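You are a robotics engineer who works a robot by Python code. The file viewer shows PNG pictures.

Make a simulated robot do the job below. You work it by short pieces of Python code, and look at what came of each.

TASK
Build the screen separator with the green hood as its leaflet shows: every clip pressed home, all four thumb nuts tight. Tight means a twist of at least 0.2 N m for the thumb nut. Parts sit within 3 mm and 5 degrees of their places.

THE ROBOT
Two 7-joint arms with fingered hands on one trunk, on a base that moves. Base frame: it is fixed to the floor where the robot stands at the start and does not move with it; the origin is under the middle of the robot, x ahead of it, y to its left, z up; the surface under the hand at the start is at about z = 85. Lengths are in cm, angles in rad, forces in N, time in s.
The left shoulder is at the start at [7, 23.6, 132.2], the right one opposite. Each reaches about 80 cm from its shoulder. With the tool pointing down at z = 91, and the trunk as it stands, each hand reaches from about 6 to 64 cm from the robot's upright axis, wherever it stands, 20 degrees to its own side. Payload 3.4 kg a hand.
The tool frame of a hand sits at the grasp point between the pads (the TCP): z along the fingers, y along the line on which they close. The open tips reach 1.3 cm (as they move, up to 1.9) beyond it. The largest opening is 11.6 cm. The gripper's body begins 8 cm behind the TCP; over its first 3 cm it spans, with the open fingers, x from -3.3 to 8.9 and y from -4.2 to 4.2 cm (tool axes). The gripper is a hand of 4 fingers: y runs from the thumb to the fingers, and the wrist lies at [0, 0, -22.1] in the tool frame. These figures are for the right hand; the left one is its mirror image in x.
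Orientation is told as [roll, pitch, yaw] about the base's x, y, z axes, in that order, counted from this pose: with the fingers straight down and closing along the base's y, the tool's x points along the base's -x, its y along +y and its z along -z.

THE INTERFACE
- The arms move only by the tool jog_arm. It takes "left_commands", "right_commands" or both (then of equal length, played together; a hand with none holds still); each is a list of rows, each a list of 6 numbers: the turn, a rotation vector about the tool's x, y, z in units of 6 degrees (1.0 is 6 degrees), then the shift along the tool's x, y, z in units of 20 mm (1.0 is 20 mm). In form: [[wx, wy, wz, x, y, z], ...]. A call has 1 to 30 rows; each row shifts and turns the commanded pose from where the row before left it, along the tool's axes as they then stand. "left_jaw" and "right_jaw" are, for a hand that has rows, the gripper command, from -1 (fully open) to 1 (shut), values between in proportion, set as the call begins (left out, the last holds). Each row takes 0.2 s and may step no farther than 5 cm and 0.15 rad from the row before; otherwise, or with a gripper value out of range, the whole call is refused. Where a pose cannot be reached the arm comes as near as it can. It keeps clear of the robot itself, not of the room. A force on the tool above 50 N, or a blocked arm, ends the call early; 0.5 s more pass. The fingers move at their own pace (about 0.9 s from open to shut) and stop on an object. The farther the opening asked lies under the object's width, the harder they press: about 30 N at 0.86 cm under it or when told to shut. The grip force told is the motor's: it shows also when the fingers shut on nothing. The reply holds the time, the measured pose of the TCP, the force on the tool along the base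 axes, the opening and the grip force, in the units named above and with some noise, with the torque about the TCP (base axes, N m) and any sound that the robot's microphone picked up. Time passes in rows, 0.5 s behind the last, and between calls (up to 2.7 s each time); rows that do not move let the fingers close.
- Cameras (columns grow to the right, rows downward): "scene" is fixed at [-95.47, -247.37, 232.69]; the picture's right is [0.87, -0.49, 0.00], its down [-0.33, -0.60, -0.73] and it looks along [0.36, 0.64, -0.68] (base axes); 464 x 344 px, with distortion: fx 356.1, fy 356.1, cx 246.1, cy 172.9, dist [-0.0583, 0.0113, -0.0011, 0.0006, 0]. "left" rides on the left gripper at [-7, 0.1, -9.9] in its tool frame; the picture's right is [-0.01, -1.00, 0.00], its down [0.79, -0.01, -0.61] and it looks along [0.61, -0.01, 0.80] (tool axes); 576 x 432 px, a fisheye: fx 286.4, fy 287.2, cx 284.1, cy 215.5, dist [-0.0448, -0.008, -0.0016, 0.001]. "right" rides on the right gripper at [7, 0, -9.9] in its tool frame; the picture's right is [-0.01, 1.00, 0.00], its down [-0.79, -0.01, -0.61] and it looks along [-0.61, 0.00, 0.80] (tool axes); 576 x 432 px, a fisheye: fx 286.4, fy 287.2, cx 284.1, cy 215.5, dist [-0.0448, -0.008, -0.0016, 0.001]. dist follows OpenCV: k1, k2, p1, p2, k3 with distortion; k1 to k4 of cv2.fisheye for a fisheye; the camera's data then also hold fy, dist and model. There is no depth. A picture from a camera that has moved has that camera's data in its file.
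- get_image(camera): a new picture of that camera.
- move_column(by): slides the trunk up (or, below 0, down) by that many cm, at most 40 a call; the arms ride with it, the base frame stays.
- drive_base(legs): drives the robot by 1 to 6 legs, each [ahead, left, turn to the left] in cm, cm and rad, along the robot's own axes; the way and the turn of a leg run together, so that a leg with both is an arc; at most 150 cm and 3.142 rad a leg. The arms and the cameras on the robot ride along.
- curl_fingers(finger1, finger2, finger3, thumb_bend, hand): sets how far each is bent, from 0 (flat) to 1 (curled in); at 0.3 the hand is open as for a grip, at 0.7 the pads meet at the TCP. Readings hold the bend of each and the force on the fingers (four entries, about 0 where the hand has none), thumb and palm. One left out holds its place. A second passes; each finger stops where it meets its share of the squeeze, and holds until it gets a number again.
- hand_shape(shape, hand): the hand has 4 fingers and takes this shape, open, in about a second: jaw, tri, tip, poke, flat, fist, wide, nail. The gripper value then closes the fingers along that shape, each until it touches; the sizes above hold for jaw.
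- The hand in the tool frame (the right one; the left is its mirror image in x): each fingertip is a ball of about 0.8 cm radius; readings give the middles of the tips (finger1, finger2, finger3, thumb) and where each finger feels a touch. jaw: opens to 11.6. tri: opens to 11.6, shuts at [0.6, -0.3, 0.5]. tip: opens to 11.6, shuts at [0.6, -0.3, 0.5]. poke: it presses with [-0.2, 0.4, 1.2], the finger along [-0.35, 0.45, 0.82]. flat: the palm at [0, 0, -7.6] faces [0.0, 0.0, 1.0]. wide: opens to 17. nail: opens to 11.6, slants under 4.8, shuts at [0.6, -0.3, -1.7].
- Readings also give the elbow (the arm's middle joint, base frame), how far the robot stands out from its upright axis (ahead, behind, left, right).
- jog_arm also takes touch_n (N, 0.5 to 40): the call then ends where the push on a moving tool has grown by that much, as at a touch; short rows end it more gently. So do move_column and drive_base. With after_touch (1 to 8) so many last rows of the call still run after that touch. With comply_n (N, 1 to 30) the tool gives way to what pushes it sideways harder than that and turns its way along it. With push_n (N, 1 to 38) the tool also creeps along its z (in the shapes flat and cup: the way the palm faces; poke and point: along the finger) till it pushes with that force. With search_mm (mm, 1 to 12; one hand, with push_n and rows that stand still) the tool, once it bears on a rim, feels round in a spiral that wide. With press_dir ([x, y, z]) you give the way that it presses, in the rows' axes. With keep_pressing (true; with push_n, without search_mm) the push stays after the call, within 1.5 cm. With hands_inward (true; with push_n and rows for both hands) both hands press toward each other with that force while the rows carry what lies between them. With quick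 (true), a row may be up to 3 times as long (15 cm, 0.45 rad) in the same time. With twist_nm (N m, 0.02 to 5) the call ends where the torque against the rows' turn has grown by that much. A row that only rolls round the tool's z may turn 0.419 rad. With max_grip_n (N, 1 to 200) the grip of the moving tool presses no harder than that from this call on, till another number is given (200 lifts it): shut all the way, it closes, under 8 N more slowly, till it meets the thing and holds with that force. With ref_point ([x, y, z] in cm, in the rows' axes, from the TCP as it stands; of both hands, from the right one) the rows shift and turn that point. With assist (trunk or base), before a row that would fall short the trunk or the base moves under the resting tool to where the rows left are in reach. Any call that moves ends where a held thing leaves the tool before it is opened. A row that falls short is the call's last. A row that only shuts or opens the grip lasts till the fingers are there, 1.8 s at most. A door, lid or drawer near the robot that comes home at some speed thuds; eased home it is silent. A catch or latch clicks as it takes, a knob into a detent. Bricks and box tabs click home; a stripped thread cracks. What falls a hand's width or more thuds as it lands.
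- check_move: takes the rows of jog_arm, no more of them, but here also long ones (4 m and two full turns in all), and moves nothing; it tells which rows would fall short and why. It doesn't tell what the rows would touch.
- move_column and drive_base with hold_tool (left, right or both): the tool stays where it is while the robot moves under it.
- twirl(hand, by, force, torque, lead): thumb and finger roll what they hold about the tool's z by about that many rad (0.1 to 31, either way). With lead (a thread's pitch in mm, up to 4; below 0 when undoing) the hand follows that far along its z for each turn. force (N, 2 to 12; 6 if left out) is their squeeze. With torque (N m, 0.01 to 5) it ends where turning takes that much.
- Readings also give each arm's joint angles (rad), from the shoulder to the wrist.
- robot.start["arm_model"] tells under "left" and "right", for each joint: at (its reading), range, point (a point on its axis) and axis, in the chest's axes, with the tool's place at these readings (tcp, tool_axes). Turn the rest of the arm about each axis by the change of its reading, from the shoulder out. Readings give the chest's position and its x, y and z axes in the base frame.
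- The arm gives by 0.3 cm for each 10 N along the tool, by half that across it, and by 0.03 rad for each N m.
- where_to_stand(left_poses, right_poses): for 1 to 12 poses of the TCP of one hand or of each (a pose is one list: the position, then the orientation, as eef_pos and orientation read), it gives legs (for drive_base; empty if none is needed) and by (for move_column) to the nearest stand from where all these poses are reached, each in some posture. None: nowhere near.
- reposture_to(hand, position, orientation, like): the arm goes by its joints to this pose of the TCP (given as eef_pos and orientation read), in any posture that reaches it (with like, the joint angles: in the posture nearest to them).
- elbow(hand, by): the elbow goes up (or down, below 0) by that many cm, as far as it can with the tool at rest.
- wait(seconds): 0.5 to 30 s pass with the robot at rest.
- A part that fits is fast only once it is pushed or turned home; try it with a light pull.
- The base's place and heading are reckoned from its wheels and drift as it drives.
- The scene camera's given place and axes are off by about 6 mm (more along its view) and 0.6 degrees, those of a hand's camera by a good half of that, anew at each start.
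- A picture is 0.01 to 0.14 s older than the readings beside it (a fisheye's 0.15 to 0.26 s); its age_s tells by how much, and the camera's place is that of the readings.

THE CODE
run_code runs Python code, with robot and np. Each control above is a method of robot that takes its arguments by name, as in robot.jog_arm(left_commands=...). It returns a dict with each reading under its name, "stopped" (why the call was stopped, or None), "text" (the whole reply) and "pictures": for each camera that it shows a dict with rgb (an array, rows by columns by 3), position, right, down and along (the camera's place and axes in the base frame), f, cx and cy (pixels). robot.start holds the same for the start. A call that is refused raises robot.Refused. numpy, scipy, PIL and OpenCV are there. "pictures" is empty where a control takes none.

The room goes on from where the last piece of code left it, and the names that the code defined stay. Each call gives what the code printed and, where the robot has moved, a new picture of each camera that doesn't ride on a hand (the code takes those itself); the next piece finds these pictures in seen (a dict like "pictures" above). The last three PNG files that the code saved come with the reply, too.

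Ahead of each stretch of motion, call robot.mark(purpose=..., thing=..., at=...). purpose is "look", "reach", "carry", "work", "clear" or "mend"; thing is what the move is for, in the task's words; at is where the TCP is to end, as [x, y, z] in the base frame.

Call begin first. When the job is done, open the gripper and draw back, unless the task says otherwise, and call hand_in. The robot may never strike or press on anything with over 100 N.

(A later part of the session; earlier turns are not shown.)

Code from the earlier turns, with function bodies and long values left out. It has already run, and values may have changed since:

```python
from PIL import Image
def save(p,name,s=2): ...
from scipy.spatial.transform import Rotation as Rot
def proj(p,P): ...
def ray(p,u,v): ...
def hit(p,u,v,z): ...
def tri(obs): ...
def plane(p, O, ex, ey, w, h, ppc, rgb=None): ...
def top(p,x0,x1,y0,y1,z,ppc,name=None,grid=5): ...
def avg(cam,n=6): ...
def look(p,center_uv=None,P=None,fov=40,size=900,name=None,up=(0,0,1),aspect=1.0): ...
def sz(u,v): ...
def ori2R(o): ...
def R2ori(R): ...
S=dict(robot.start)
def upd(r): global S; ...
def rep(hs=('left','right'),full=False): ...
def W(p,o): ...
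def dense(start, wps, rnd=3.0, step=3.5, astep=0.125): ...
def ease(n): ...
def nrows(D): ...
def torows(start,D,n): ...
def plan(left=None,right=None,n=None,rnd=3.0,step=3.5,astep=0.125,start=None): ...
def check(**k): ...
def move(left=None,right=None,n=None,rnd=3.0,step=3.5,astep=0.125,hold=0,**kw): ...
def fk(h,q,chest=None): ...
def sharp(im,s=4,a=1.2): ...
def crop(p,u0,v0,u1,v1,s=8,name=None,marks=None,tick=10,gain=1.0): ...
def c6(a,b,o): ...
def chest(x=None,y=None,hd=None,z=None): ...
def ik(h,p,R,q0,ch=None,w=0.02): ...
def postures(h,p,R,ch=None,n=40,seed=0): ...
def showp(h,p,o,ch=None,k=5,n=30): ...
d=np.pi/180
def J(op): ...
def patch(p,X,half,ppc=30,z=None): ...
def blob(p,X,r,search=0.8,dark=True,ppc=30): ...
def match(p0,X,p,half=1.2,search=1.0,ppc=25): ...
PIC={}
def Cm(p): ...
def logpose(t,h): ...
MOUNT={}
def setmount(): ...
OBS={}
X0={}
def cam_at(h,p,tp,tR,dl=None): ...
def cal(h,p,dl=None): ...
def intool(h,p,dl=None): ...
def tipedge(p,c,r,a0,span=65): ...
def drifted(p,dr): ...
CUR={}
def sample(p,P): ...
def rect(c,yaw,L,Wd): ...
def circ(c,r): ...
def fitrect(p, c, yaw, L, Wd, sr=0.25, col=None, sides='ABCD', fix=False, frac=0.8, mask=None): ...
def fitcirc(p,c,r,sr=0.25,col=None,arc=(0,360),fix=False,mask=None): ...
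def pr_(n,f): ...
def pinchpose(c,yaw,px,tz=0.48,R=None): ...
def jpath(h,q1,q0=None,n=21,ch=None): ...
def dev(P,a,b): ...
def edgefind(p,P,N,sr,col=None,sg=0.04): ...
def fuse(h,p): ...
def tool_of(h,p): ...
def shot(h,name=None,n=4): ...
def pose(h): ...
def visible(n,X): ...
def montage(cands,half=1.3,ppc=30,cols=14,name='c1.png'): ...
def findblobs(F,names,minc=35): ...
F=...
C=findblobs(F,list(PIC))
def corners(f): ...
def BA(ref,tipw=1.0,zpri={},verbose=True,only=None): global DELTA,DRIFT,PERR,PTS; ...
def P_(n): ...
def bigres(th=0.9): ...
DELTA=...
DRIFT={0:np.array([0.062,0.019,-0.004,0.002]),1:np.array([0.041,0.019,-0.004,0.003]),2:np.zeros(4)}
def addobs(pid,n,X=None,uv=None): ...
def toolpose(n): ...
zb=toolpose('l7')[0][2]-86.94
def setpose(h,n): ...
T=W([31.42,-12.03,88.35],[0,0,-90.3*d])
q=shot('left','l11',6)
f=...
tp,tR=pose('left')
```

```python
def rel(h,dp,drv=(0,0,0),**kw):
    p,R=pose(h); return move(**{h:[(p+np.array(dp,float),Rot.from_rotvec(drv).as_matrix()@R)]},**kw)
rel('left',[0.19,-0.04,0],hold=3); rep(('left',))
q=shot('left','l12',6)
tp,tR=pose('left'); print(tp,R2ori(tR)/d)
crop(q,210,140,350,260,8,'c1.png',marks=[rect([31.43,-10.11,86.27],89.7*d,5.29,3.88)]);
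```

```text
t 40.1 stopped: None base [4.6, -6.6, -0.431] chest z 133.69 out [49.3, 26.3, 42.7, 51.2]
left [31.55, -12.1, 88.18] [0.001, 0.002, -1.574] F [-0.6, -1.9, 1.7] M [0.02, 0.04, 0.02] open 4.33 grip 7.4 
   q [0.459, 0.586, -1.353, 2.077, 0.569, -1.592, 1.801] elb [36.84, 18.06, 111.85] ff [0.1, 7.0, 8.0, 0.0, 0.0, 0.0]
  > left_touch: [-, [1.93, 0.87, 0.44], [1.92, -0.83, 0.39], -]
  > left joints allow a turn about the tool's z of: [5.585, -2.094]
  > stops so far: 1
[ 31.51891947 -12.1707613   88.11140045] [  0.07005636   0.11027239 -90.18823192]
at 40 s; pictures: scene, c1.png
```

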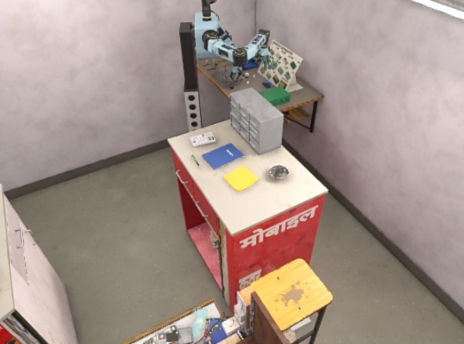

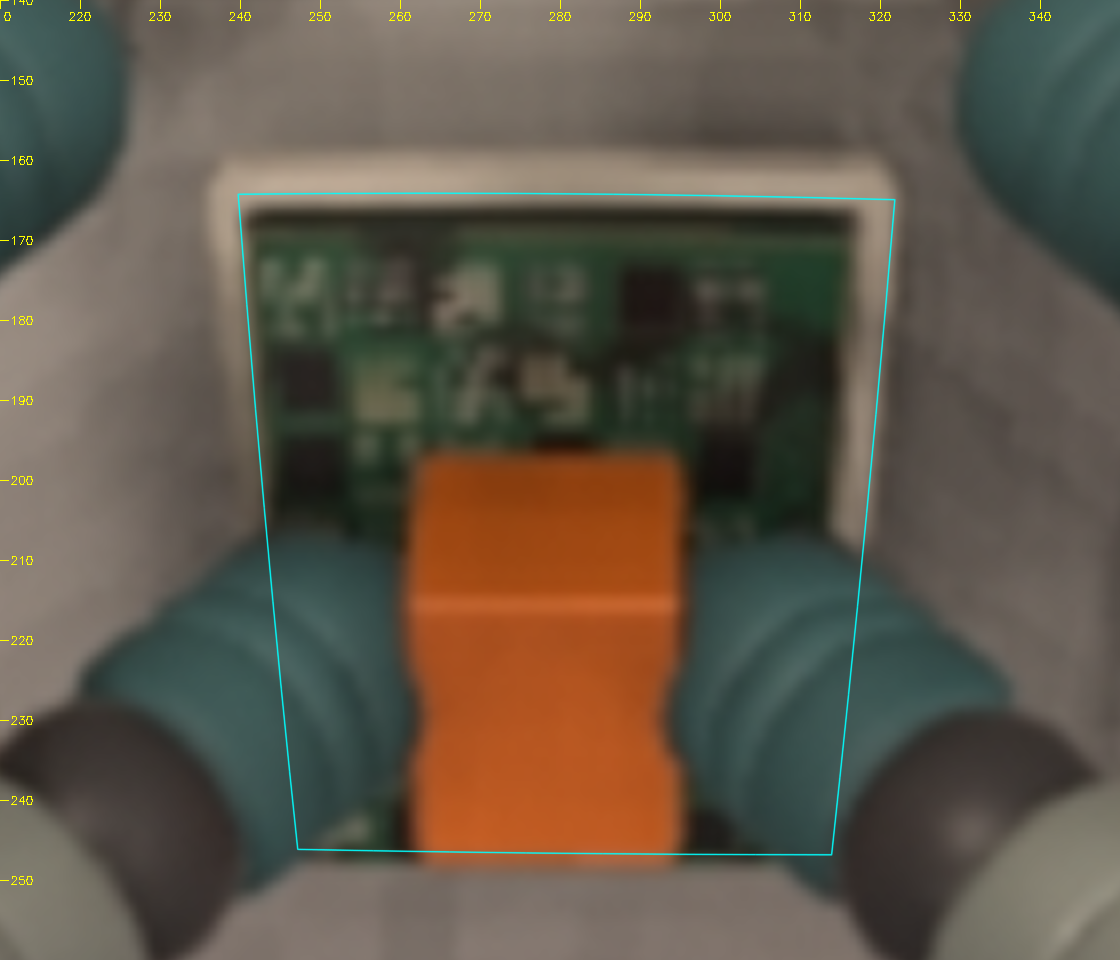

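```python
robot.mark(purpose='work',thing='press the circuit board home',at=[31.5,-12.1,87.6])
def still(h,n,**kw): return upd(robot.jog_arm(**{h+'_commands':[[0.]*6]*n},**kw))
still('left',7,push_n=12); rep(('left',)); print(S['left_fingertips'])
q=shot('left','l13',4); print(pose('left')[0])
crop(q,210,140,350,260,8,'c1.png');
```

```text
t 41.7 stopped: None base [4.6, -6.6, -0.431] chest z 133.5 out [49.3, 26.3, 42.6, 51.2]
left [31.44, -12.07, 87.71] [0.0, 0.006, -1.575] F [-0.9, -3.6, 10.9] M [0.19, 0.02, -0.02] open 4.33 grip 9.8 
   q [0.457, 0.581, -1.354, 2.063, 0.567, -1.588, 1.796] elb [37.05, 17.92, 112.02] ff [0.0, 9.1, 10.2, 0.0, 0.0, 0.1]
  > left_touch: [-, [1.89, 0.81, 0.42], [1.87, -0.85, 0.43], -]
  > left joints allow a turn about the tool's z of: [5.585, -2.094]
  > heard: snap
  > stops so far: 1
[[-1.89, 2.88, 0.45], [1.86, 1.27, 0.36], [1.9, -1.47, 0.43], [-1.85, -2.86, 0.53]]
[ 31.46459548 -12.16440662  87.71799809]
at 42 s; pictures: scene, c1.png
```

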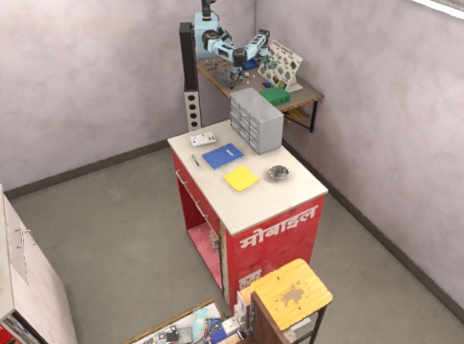

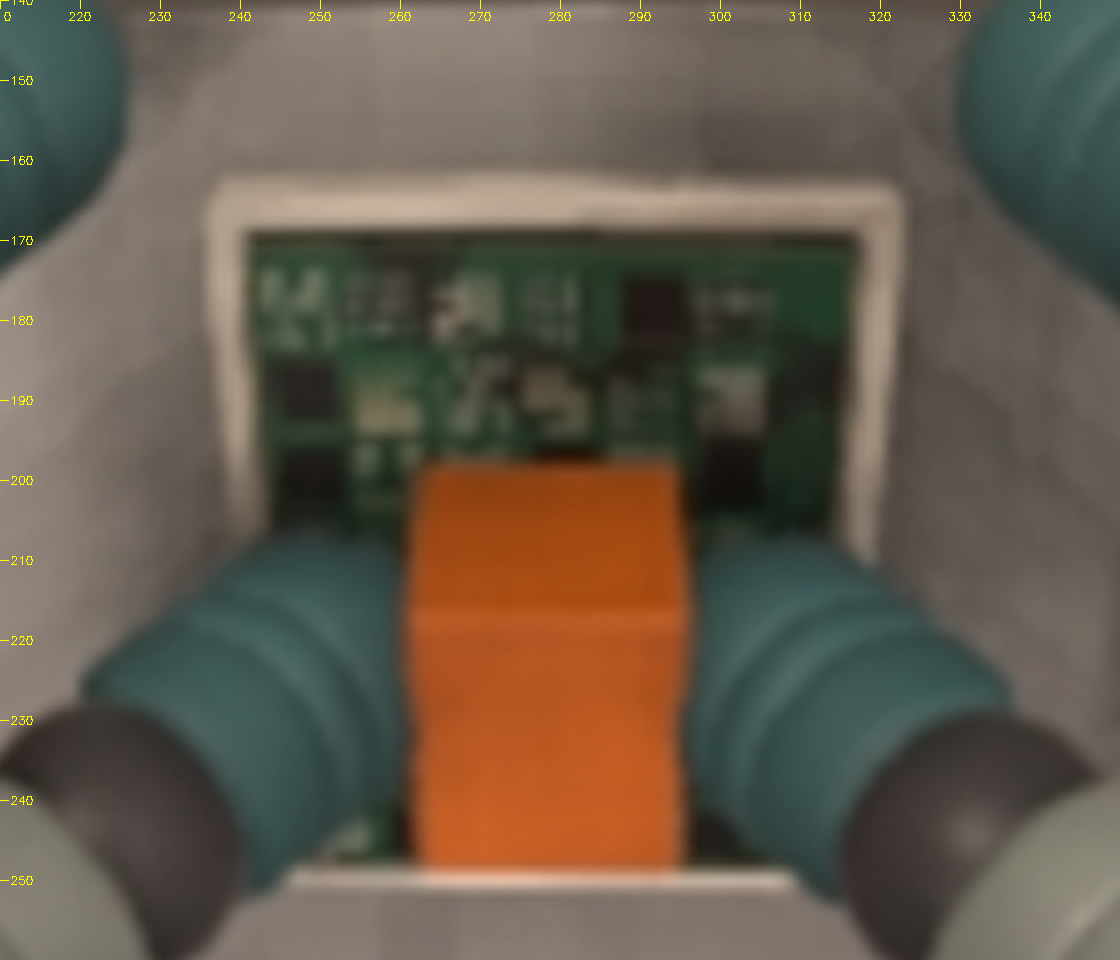

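```python
def jog(h,rows,**kw): return upd(robot.jog_arm(**{h+'_commands':[[float(x) for x in r] for r in rows]},**kw))
def zrow(cm): return [0,0,0,0,0,cm/2]
jog('left',[zrow(-0.42)]+[zrow(0)]*3); rep(('left',))
q=shot('left',None,2); crop(q,210,140,350,260,5,'c1.png');
```

```text
t 42.6 stopped: None base [4.6, -6.6, -0.431] chest z 133.58 out [49.3, 26.3, 42.7, 51.2]
left [31.43, -12.06, 87.79] [0.0, 0.002, -1.576] F [-0.3, -1.0, 0.4] M [0.0, 0.0, 0.04] open 4.33 grip 7.3 
   q [0.457, 0.583, -1.353, 2.07, 0.567, -1.59, 1.798] elb [36.85, 17.95, 112.11] ff [0.0, 7.2, 7.9, 0.0, 0.0, 0.0]
  > left_touch: [-, [1.9, 0.81, 0.39], [1.97, -0.87, 0.37], -]
  > left joints allow a turn about the tool's z of: [5.585, -2.094]
  > stops so far: 1
at 43 s; pictures: scene, c1.png
```

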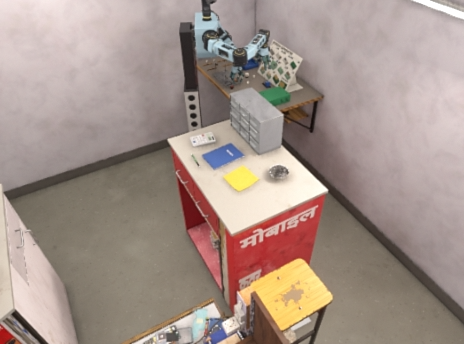

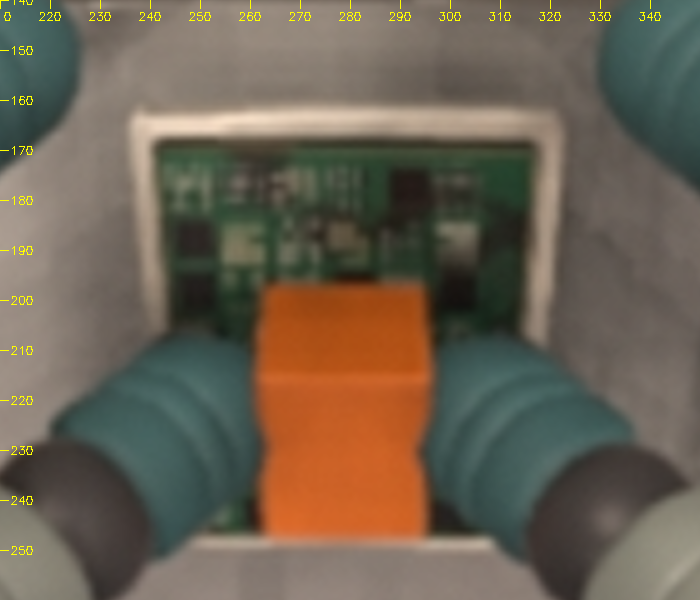

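```python
jog('left',[zrow(-0.13)]+[zrow(0)]*3); rep(('left',))
```

```text
t 43.5 stopped: None base [4.6, -6.6, -0.431] chest z 133.58 out [49.3, 26.3, 42.7, 51.1]
left [31.41, -12.08, 87.84] [0.0, 0.0, -1.576] F [-0.6, -0.1, -1.6] M [-0.03, 0.0, 0.01] open 4.33 grip 7.4 
   q [0.457, 0.581, -1.353, 2.072, 0.565, -1.592, 1.799] elb [36.88, 17.66, 111.84] ff [0.0, 6.9, 6.9, 0.0, 0.0, 0.1]
  > left_touch: [-, [1.86, 0.81, 0.41], [1.95, -0.77, 0.36], -]
  > left joints allow a turn about the tool's z of: [5.585, -2.094]
  > stops so far: 1
at 44 s; pictures: scene
```

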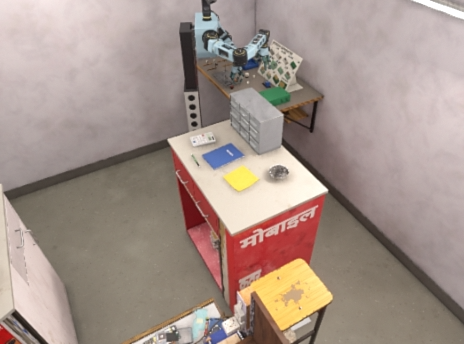

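```python
ims=[crop(P_('l3'),325,80,405,150,9),crop(P_('l9'),35,135,115,205,9)]
Image.fromarray(np.hstack(ims)).save('c1.png')
top(P_('l3'),69,80,-1,10,85.3,70,'c2.png',grid=1);
```

```text
at 44 s; pictures: c1.png, c2.png
```

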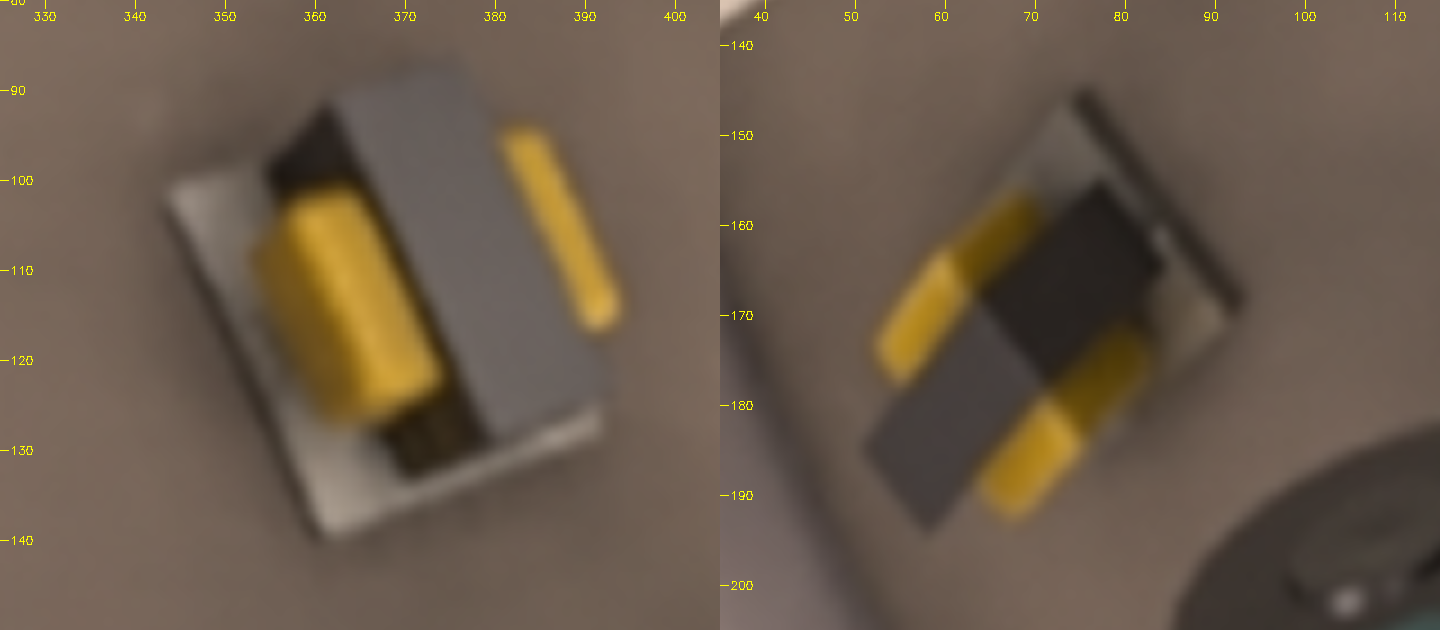

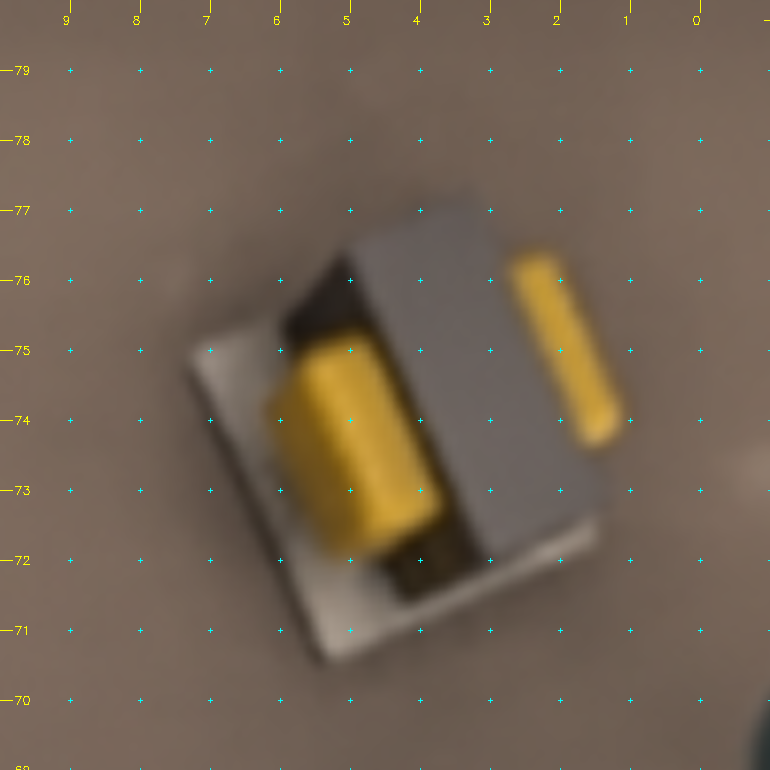

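```python
a=tri([(P_('r2'),291.5,201.5),(P_('r1'),294.5,307.7),(P_('r3'),362,268)]);print(a)
b=tri([(P_('r2'),290,107),(P_('r1'),293.7,245.5)]);print(b)
c_=tri([(P_('r2'),189,202),(P_('r3'),361,272),(P_('r1'),221,305)]);print(c_)
Image.fromarray(np.vstack([crop(P_('r3'),470,240,576,345,8)[:700,:840],crop(P_('l3'),470,130,576,270,8)[:700,:840]])).save('c1.png')
s_=avg('scene',6); crop(s_,190,0,300,90,12,'c2.png',marks=[[x] for x in fk('left',S['left_joint angles'])[2]]);
q=shot('right',None,2); save(q,'r.png')
```

```text
(array([ 64.92042605, -27.83386906, 101.4125109 ]), [array([-36.3,  -2.1]), array([-25. ,  -2.3]), array([61.5,  0.2])])
(array([ 61.86334783, -24.47231878,  93.10023519]), [array([-0.2, -0. ]), array([0.2, 0. ])])
(array([ 65.46589692, -34.60284493, 101.25413357]), [array([ 0.2, -0.9]), array([0.5, 0.2]), array([-0.6,  0.4])])
at 44 s; pictures: c1.png, c2.png, r.png
```

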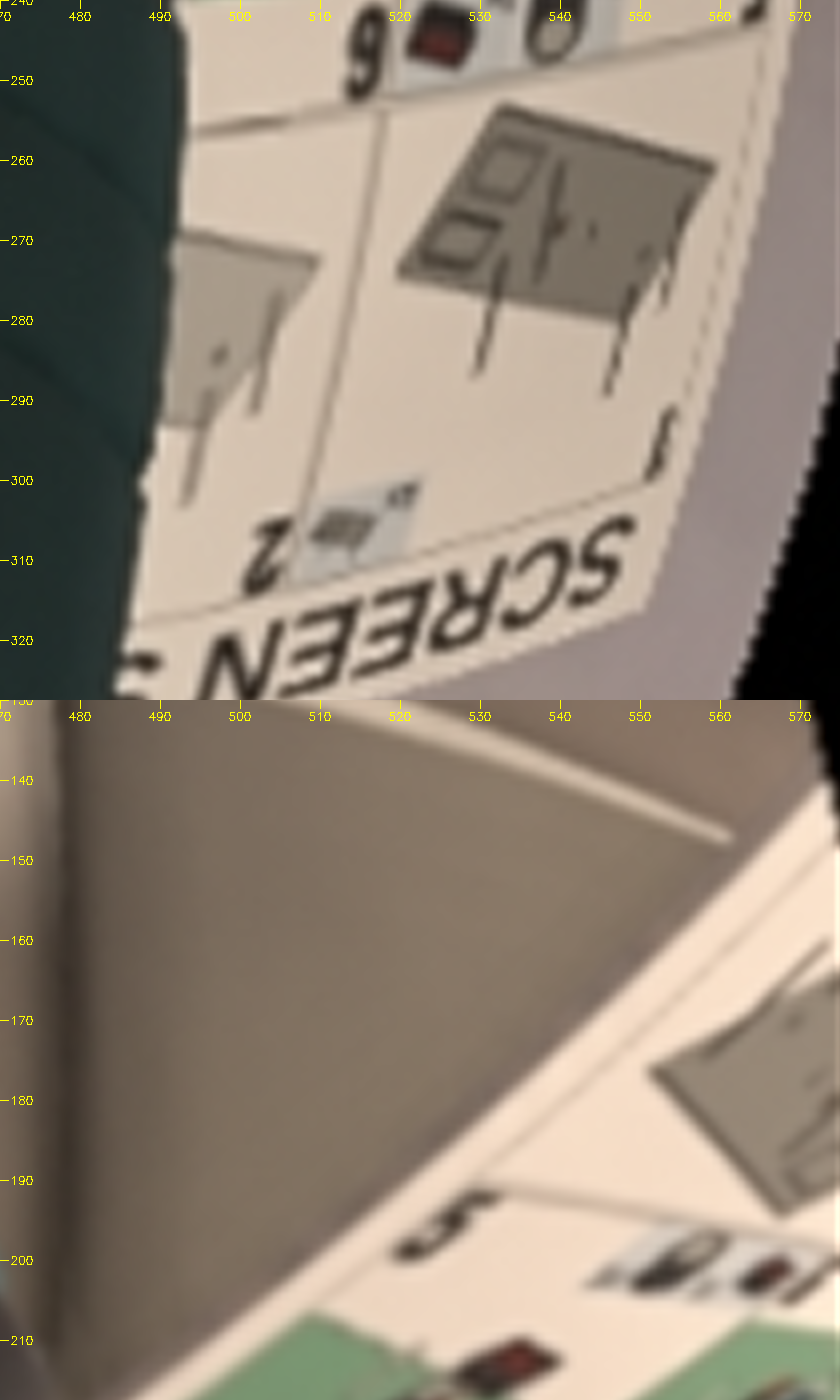

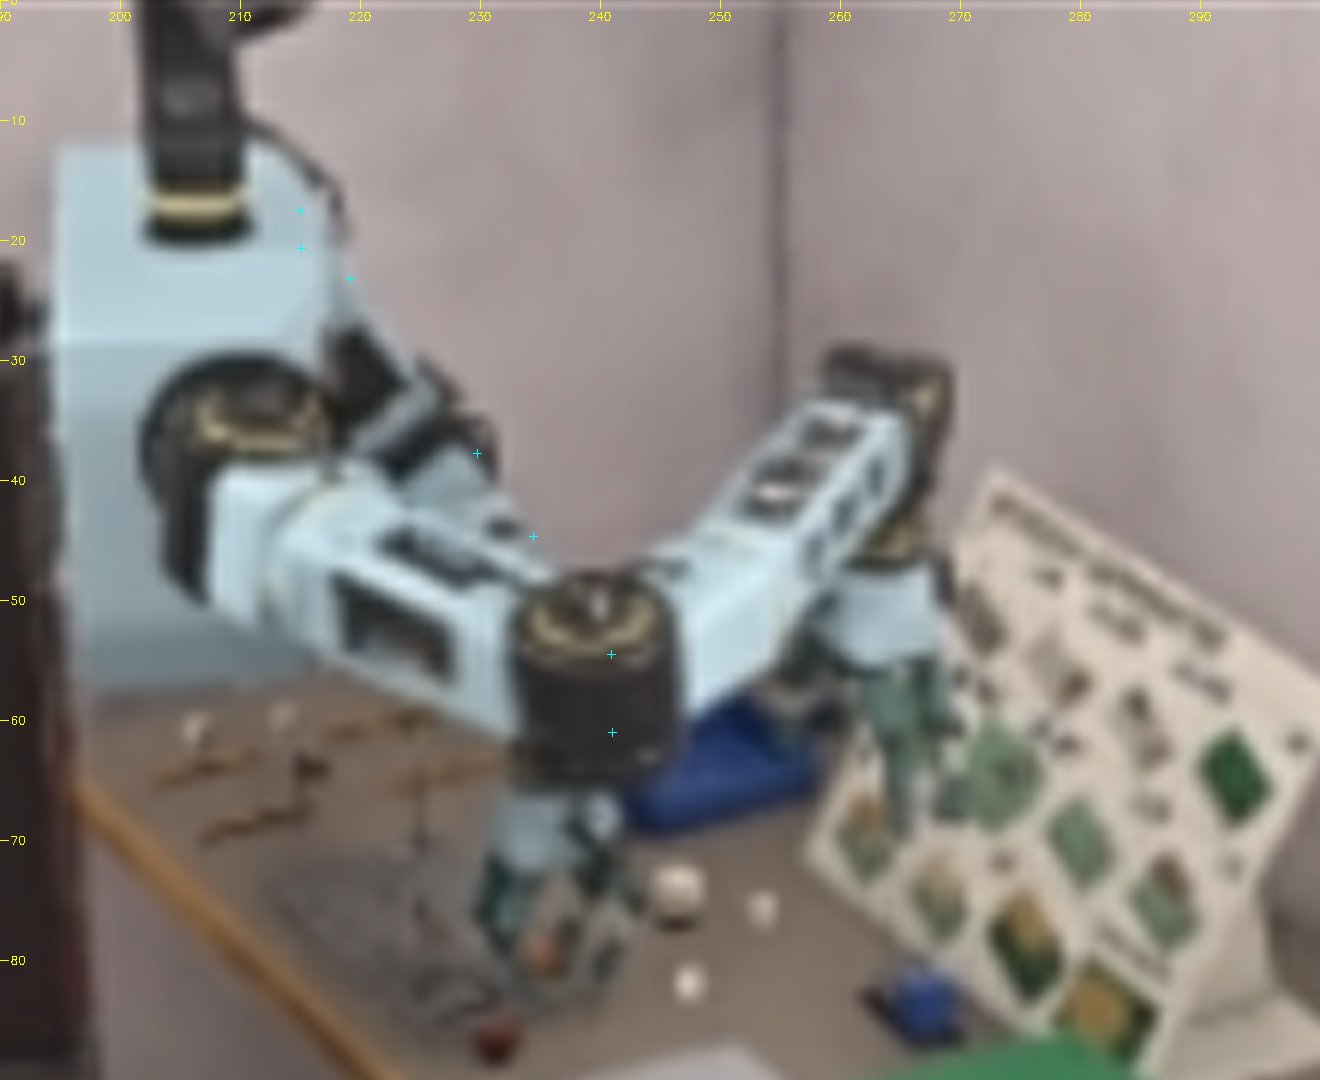

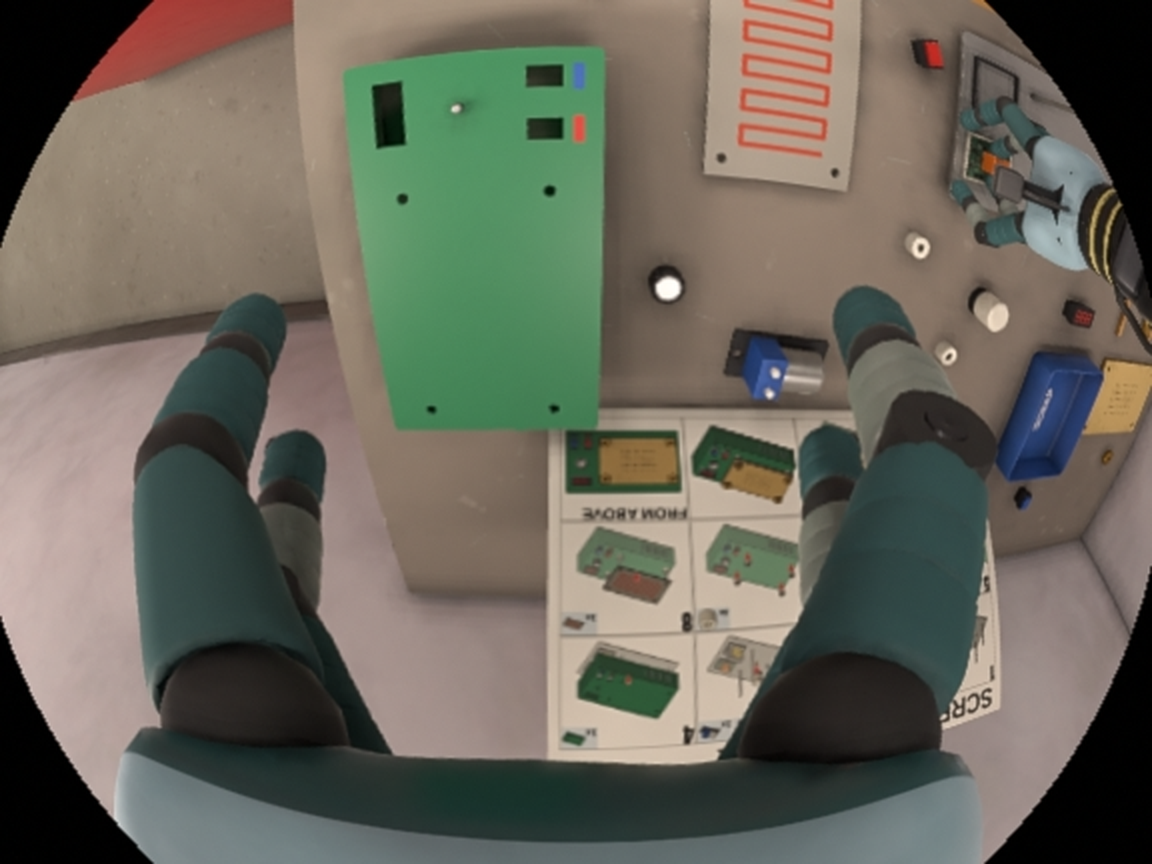

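```python
shot('right','r4',4)
print(tri([(P_('r3'),550.5,316.5),(P_('r4'),500,354)]))
p,R=pose('left'); yT=(23.3-180)*d
k=dict(left=[(p+[0,0,7],R),W([42,-8,99.5],[0,0,-100*d]),W([55,7,100],[0,0,-135*d]),W([69,5.5,99],[0,0,yT]),W([71.9,4.0,94.5],[0,0,yT])],rnd=4)
r=check(**k)
if 'every row' in r['text']:
    robot.mark(purpose='clear',thing='circuit board',at=list((p+[0,0,7]).round(1)))
    jog('left',[zrow(0)]*1,left_jaw=J(5.4))
    robot.mark(purpose='reach',thing='transformer',at=[71.9,3.6,87.9])
    move(**k); rep(('left',))
    q=shot('left','l14',5); save(q,'l.png')
```

```text
(array([ 72.0515199 ,  -3.42212093, 111.58436997]), [array([0.3, 0. ]), array([-0.2,  0.1])])
19 rows: every row is in reach
left fingertips at the last pose, as now bent (base frame): [[71.5, 0.8, 94.2], [74.3, 3.7, 94.2], [73.3, 6.2, 94.2], [69.2, 6.1, 94.1]]
t 49.0 stopped: None base [4.6, -6.6, -0.431] chest z 133.62 out [62.8, 26.3, 47.4, 51.0]
left [71.89, 4.28, 94.65] [-0.004, -0.003, -2.735] F [-0.1, 0.5, -0.2] M [0.01, -0.02, 0.02] open 5.37 grip 0.0 
   q [0.949, 0.728, -0.97, 0.967, 1.115, -1.442, -0.597] elb [45.19, 18.3, 121.97] ff [0.0, 0.1, 0.0, 0.1, 0.0, 0.0]
  > left joints allow a turn about the tool's z of: [2.443, -3.665]
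  > stops so far: 1
at 49 s; pictures: scene, l.png
```

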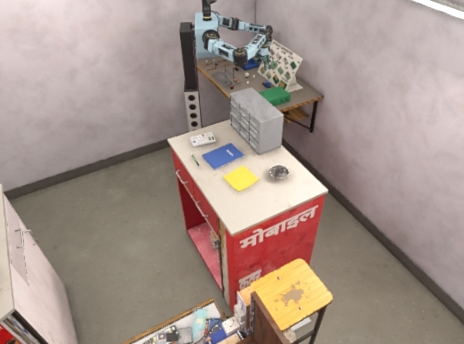

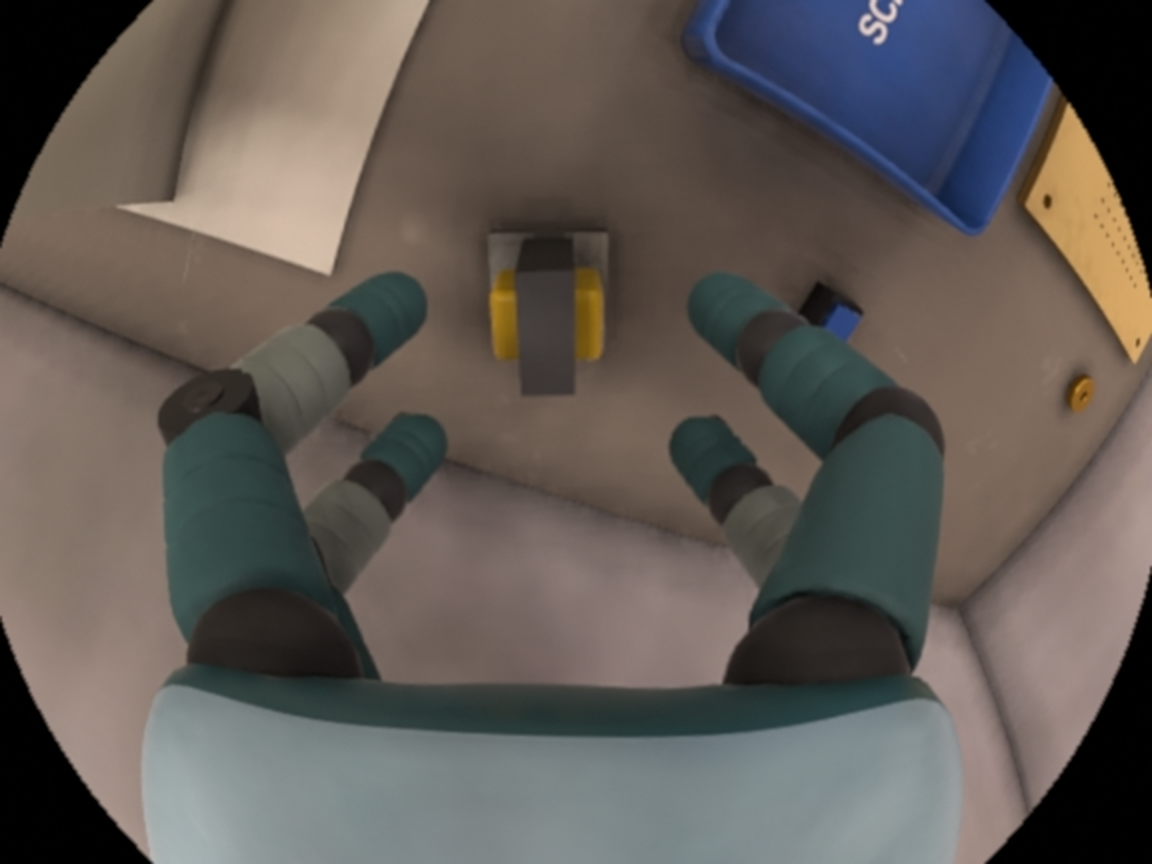

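```python
q=P_('l14')
print(tri([(q,287,197),(P_('l3'),361.5,91),(P_('l9'),58.3,194.5)]))
print(tri([(q,287.3,133.5),(P_('l3'),379.5,129),(P_('l9'),72,177.5)]))
print('foot',tri([(q,304,117.5),(P_('l3'),361,139.5),(P_('l9'),91,171)]))
print('coil',tri([(q,297,178.5),(P_('l3'),358,102.5),(P_('l9'),68.5,192)]))
fc=fitrect(q,[73.6,4.3,88.7],23.3*d,4.2,1.6,sides='ABCD');pr_('core',fc)
fb=fitrect(q,[73.6,4.3,85.45],23.3*d,4.8,4.2,sides='BCD',mask=lambda e:(e[:,0]-73.6)*0.918+(e[:,1]-4.3)*.396<-0.8);pr_('foot',fb)
crop(q,225,100,325,210,9,'c1.png',marks=[rect(fc['c'],fc['yaw'],fc['L'],fc['W']),rect([*fc['c'][:2],85.45],fc['yaw'],4.8,4.2),rect([*fc['c'][:2],88.0],fc['yaw'],2.5,3.5)]);
```

```text
(array([75.16848939,  6.12381895, 88.83873672]), [array([-0.1, -0.3]), array([-0.2,  0. ]), array([-0.2,  0. ])])
(array([71.17998061,  4.31302463, 88.70661185]), [array([-0.9,  0.4]), array([-0.5,  0.6]), array([-0.2,  0.1])])
foot (array([70.56889636,  5.4057584 , 85.55393817]), [array([ 0. , -0.9]), array([-0.1, -0.4]), array([-0.1,  0.1])])
coil (array([74.03723237,  6.41119204, 87.95949653]), [array([ 0.6, -0.4]), array([-1. ,  0.6]), array([-1.1, -0.5])])
core {'c': [73.62, 4.455, 88.7], 'yaw': 24.24, 'L': 4.429, 'W': 1.826, 'err': 0.009}
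foot {'c': [73.587, 4.429, 85.45], 'yaw': 23.86, 'L': 4.8, 'W': 4.222, 'err': 0.007}
at 49 s; pictures: c1.png
```

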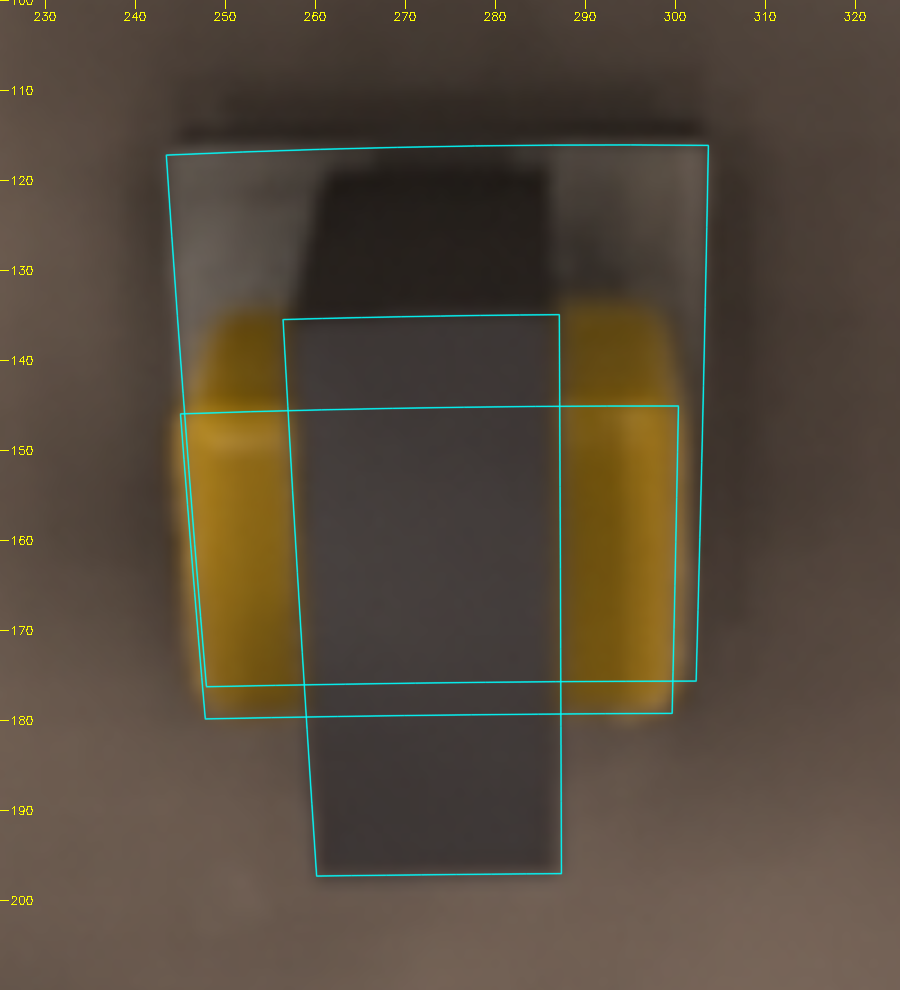

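```python
yT=(24-180)*d
g=pinchpose([73.6,4.44,87.3],yT,1.9,0.45)
r=check(left=[g],step=2.2)
if 'every row' in r['text']:
    move(left=[g],step=2.2); rep(('left',))
    q=shot('left','l15',4); tp,tR=pose('left'); print(tp-g[0])
    fc=fitrect(q,[73.6,4.44,88.75],24*d,4.4,1.8,sides='ABCD');pr_('core',fc); print(tR.T@(fc['c']-tp))
    crop(q,200,130,360,290,6,'c1.png',marks=[rect(fc['c'],fc['yaw'],fc['L'],fc['W'])]);
```

```text
5 rows: every row is in reach
left fingertips at the last pose, as now bent (base frame): [[71.6, -0.4, 87.4], [75.1, 1.2, 87.3], [72.2, 7.6, 87.4], [68.8, 6.0, 87.3]]
t 50.9 stopped: None base [4.6, -6.6, -0.431] chest z 133.62 out [62.9, 26.3, 44.8, 51.1]
left [71.81, 3.71, 87.81] [-0.001, 0.001, -2.726] F [-0.6, 0.5, -0.5] M [0.02, 0.01, 0.01] open 5.37 grip 0.0 
   q [0.908, 0.586, -0.983, 0.719, 1.079, -1.278, -0.679] elb [44.51, 14.77, 120.13] ff [0.1, 0.0, 0.0, 0.1, 0.1, 0.1]
  > left joints allow a turn about the tool's z of: [2.269, -3.665]
  > stops so far: 1
[-0.03766337 -0.07095816 -0.0596502 ]
core {'c': [73.628, 4.461, 88.75], 'yaw': 24.15, 'L': 4.478, 'W': 1.814, 'err': 0.003}
[ 1.99882025 -0.06287602 -1.05712208]
at 51 s; pictures: scene, c1.png
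```

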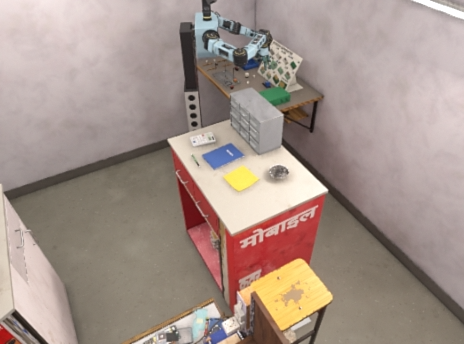

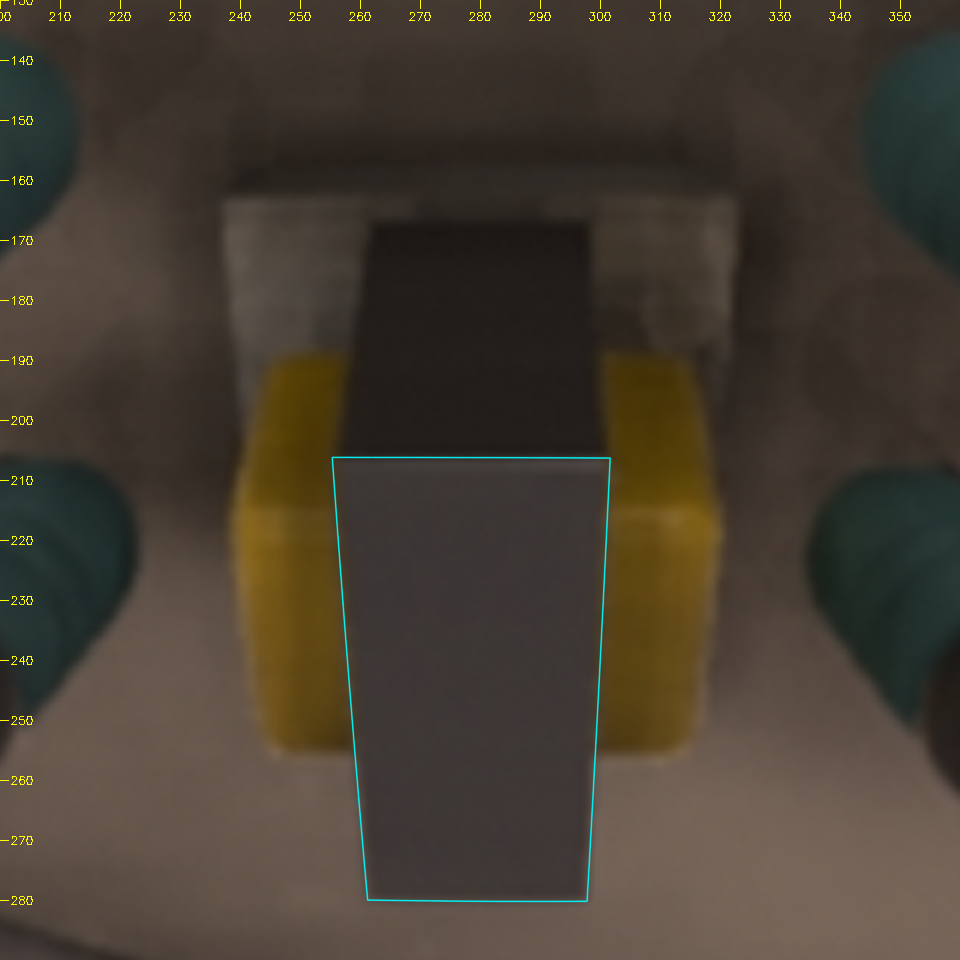

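```python
upd(robot.curl_fingers(hand='left',finger2=0.75,finger3=0.75)); rep(('left',))
shot('left','l16',3)
for n,sides,msk in [('l10','ABCD',lambda e:(e[:,1]<-11.4)|(e[:,0]>26.2)&(e[:,1]>-8)|(e[:,1]<-9.7)&(e[:,0]<23.3)),('l9','ACD',lambda e:e[:,1]>-11)]:
    f=fitrect(P_(n),[24.8,-10.1,86.3],np.pi/2,5.15,4.6,sr=0.4,col='dark',sides=sides,mask=msk,frac=0.9); pr_(n,f)
p,R=pose('left')
k=dict(left=[(p+[0,0.3,8],R),W([68,6,99.5],[0,0,yT]),W([55,7,100.5],[0,0,-135*d]),W([42,-10,100.5],[0,0,-100*d]),W([30,-12,97.5],[0,0,-90*d]),W([24.8,-12,94],[0,0,-90.3*d])],rnd=4,step=3.2)
r=check(**k)
if 'every row' in r['text'] and min(S['left_finger forces'][1:3])>4:
    robot.mark(purpose='carry',thing='transformer',at=[24.8,-12,88.6])
    move(**k); rep(('left',))
    q=shot('left','l17',5); save(q,'l.png')
```

```text
t 51.8 stopped: None base [4.6, -6.6, -0.431] chest z 133.62 out [62.4, 26.3, 44.8, 51.1]
left [71.82, 3.71, 87.84] [-0.001, 0.003, -2.726] F [-0.2, 0.1, -0.1] M [0.01, 0.0, -0.02] open 5.48 grip 7.2 
   q [0.908, 0.588, -0.983, 0.719, 1.079, -1.279, -0.679] elb [44.51, 14.77, 120.13] ff [0.1, 7.4, 7.4, 0.1, 0.1, 0.0]
  > left_touch: [-, [1.85, 1.66, 0.46], [1.83, -1.92, 0.5], -]
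  > stops so far: 1
l10 {'c': [24.894, -10.12, 86.3], 'yaw': 89.86, 'L': 5.019, 'W': 4.445, 'err': 0.005}
l9 {'c': [24.985, -10.037, 86.3], 'yaw': 89.77, 'L': 5.15, 'W': 4.463, 'err': 0.006}
23 rows: every row is in reach
left fingertips at the last pose, as now bent (base frame): [[28.4, -14.0, 93.5], [27.2, -10.2, 93.4], [22.5, -10.2, 93.4], [21.4, -14.0, 93.4]]
t 57.8 stopped: None base [4.6, -6.6, -0.431] chest z 133.63 out [49.3, 26.3, 40.2, 51.1]
left [24.98, -12.05, 93.86] [0.006, -0.003, -1.579] F [0.1, 0.0, -3.4] M [-0.03, -0.01, -0.02] open 5.48 grip 7.8 
   q [0.456, 0.501, -1.428, 2.295, 0.529, -1.822, 1.998] elb [36.13, 16.32, 111.09] ff [0.1, 7.2, 7.1, 0.0, 0.1, 0.0]
  > left_touch: [-, [1.88, 1.69, 0.46], [1.88, -1.88, 0.45], -]
  > left joints allow a turn about the tool's z of: [5.934, -2.094]
  > stops so far: 1
at 58 s; pictures: scene, l.png
```

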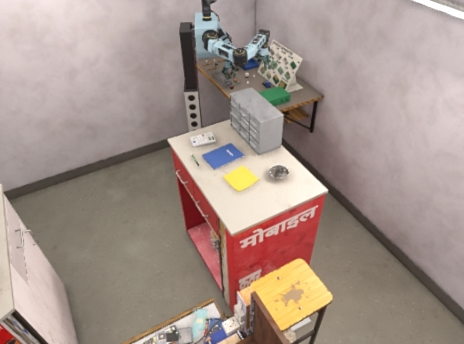

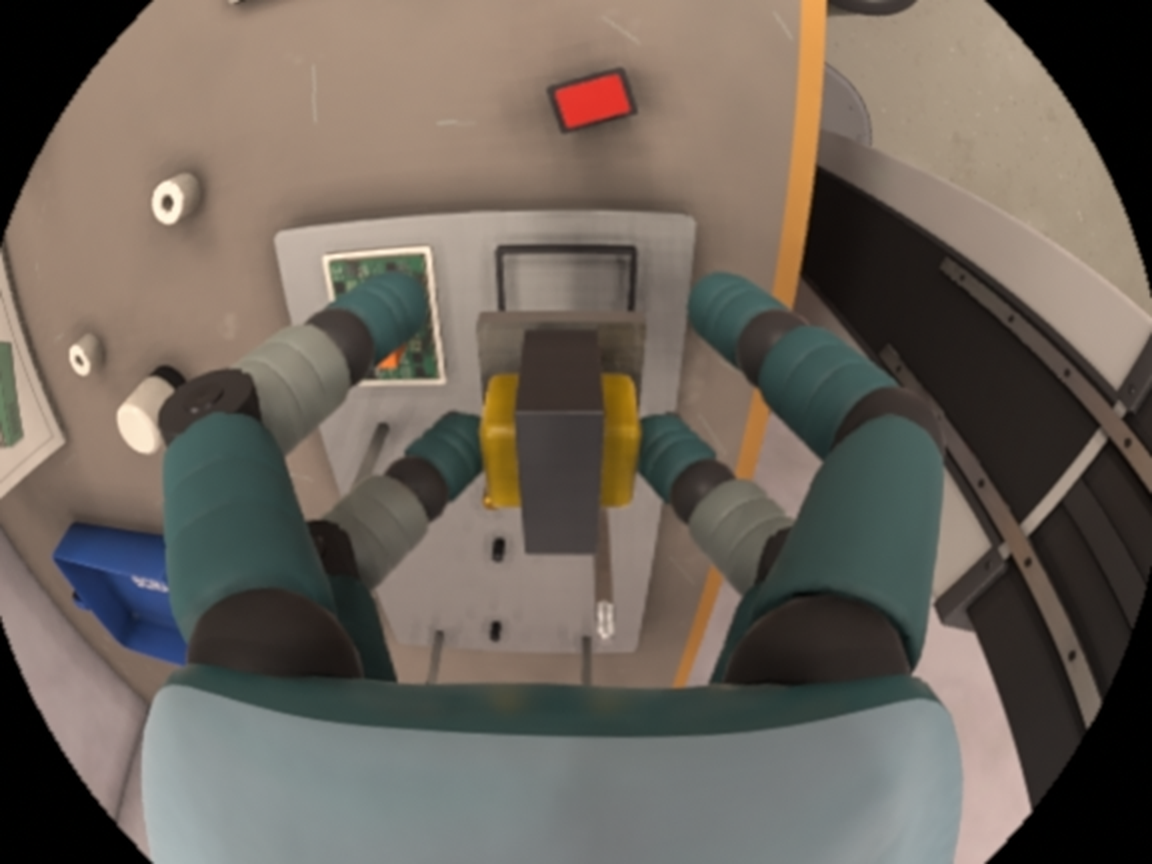

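```python
for n in ('l16','l17'):
    qt=intool('left',PIC[n][2])
    fc=fitrect(qt,[2,-0.06,-1.06],0,4.48,1.81);pr_(n+' core',fc)
    fb=fitrect(qt,[2,-0.06,2.2],0,4.8,4.22,sides='BCD',mask=lambda e:e[:,0]<1.0,sr=0.2);pr_(n+' foot',fb)
q=P_('l17')
f=fitrect(q,[24.9,-10.1,86.3],np.pi/2,5.02,4.45,sr=0.4,col='dark',sides='BCD',mask=lambda e:e[:,1]<-10.2,frac=0.85); pr_('black',f)
f2=fitrect(q,[31.43,-10.1,86.3],np.pi/2,5.29,3.88,sr=0.4,col='bright',sides='ABC',mask=lambda e:(e[:,1]<-12)|(e[:,0]<30),frac=0.85); pr_('white',f2)
print(pose('left')[0],R2ori(pose('left')[1])/d)
crop(q,150,100,350,230,7,'c1.png',marks=[rect(f['c'],f['yaw'],f['L'],f['W']),rect(f2['c'],f2['yaw'],f2['L'],f2['W'])]);
```

```text
l16 core {'c': [1.951, -0.054, -1.06], 'yaw': -0.53, 'L': 4.418, 'W': 1.816, 'err': 0.01}
l16 foot {'c': [2.101, -0.035, 2.2], 'yaw': 0.76, 'L': 4.8, 'W': 4.189, 'err': 0.005}
l17 core {'c': [1.831, -0.093, -1.06], 'yaw': -0.52, 'L': 4.287, 'W': 1.777, 'err': 0.004}
l17 foot {'c': [2.0, -0.077, 2.2], 'yaw': -0.29, 'L': 4.8, 'W': 4.124, 'err': 0.008}
black {'c': [24.849, -10.209, 86.3], 'yaw': 89.77, 'L': 5.02, 'W': 4.407, 'err': 0.001}
white {'c': [31.374, -10.217, 86.3], 'yaw': 89.76, 'L': 5.261, 'W': 3.88, 'err': 0.001}
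[ 24.96783178 -12.07877794  93.89167232] [  0.29025659  -0.19480783 -90.42000141]
at 58 s; pictures: c1.png
```

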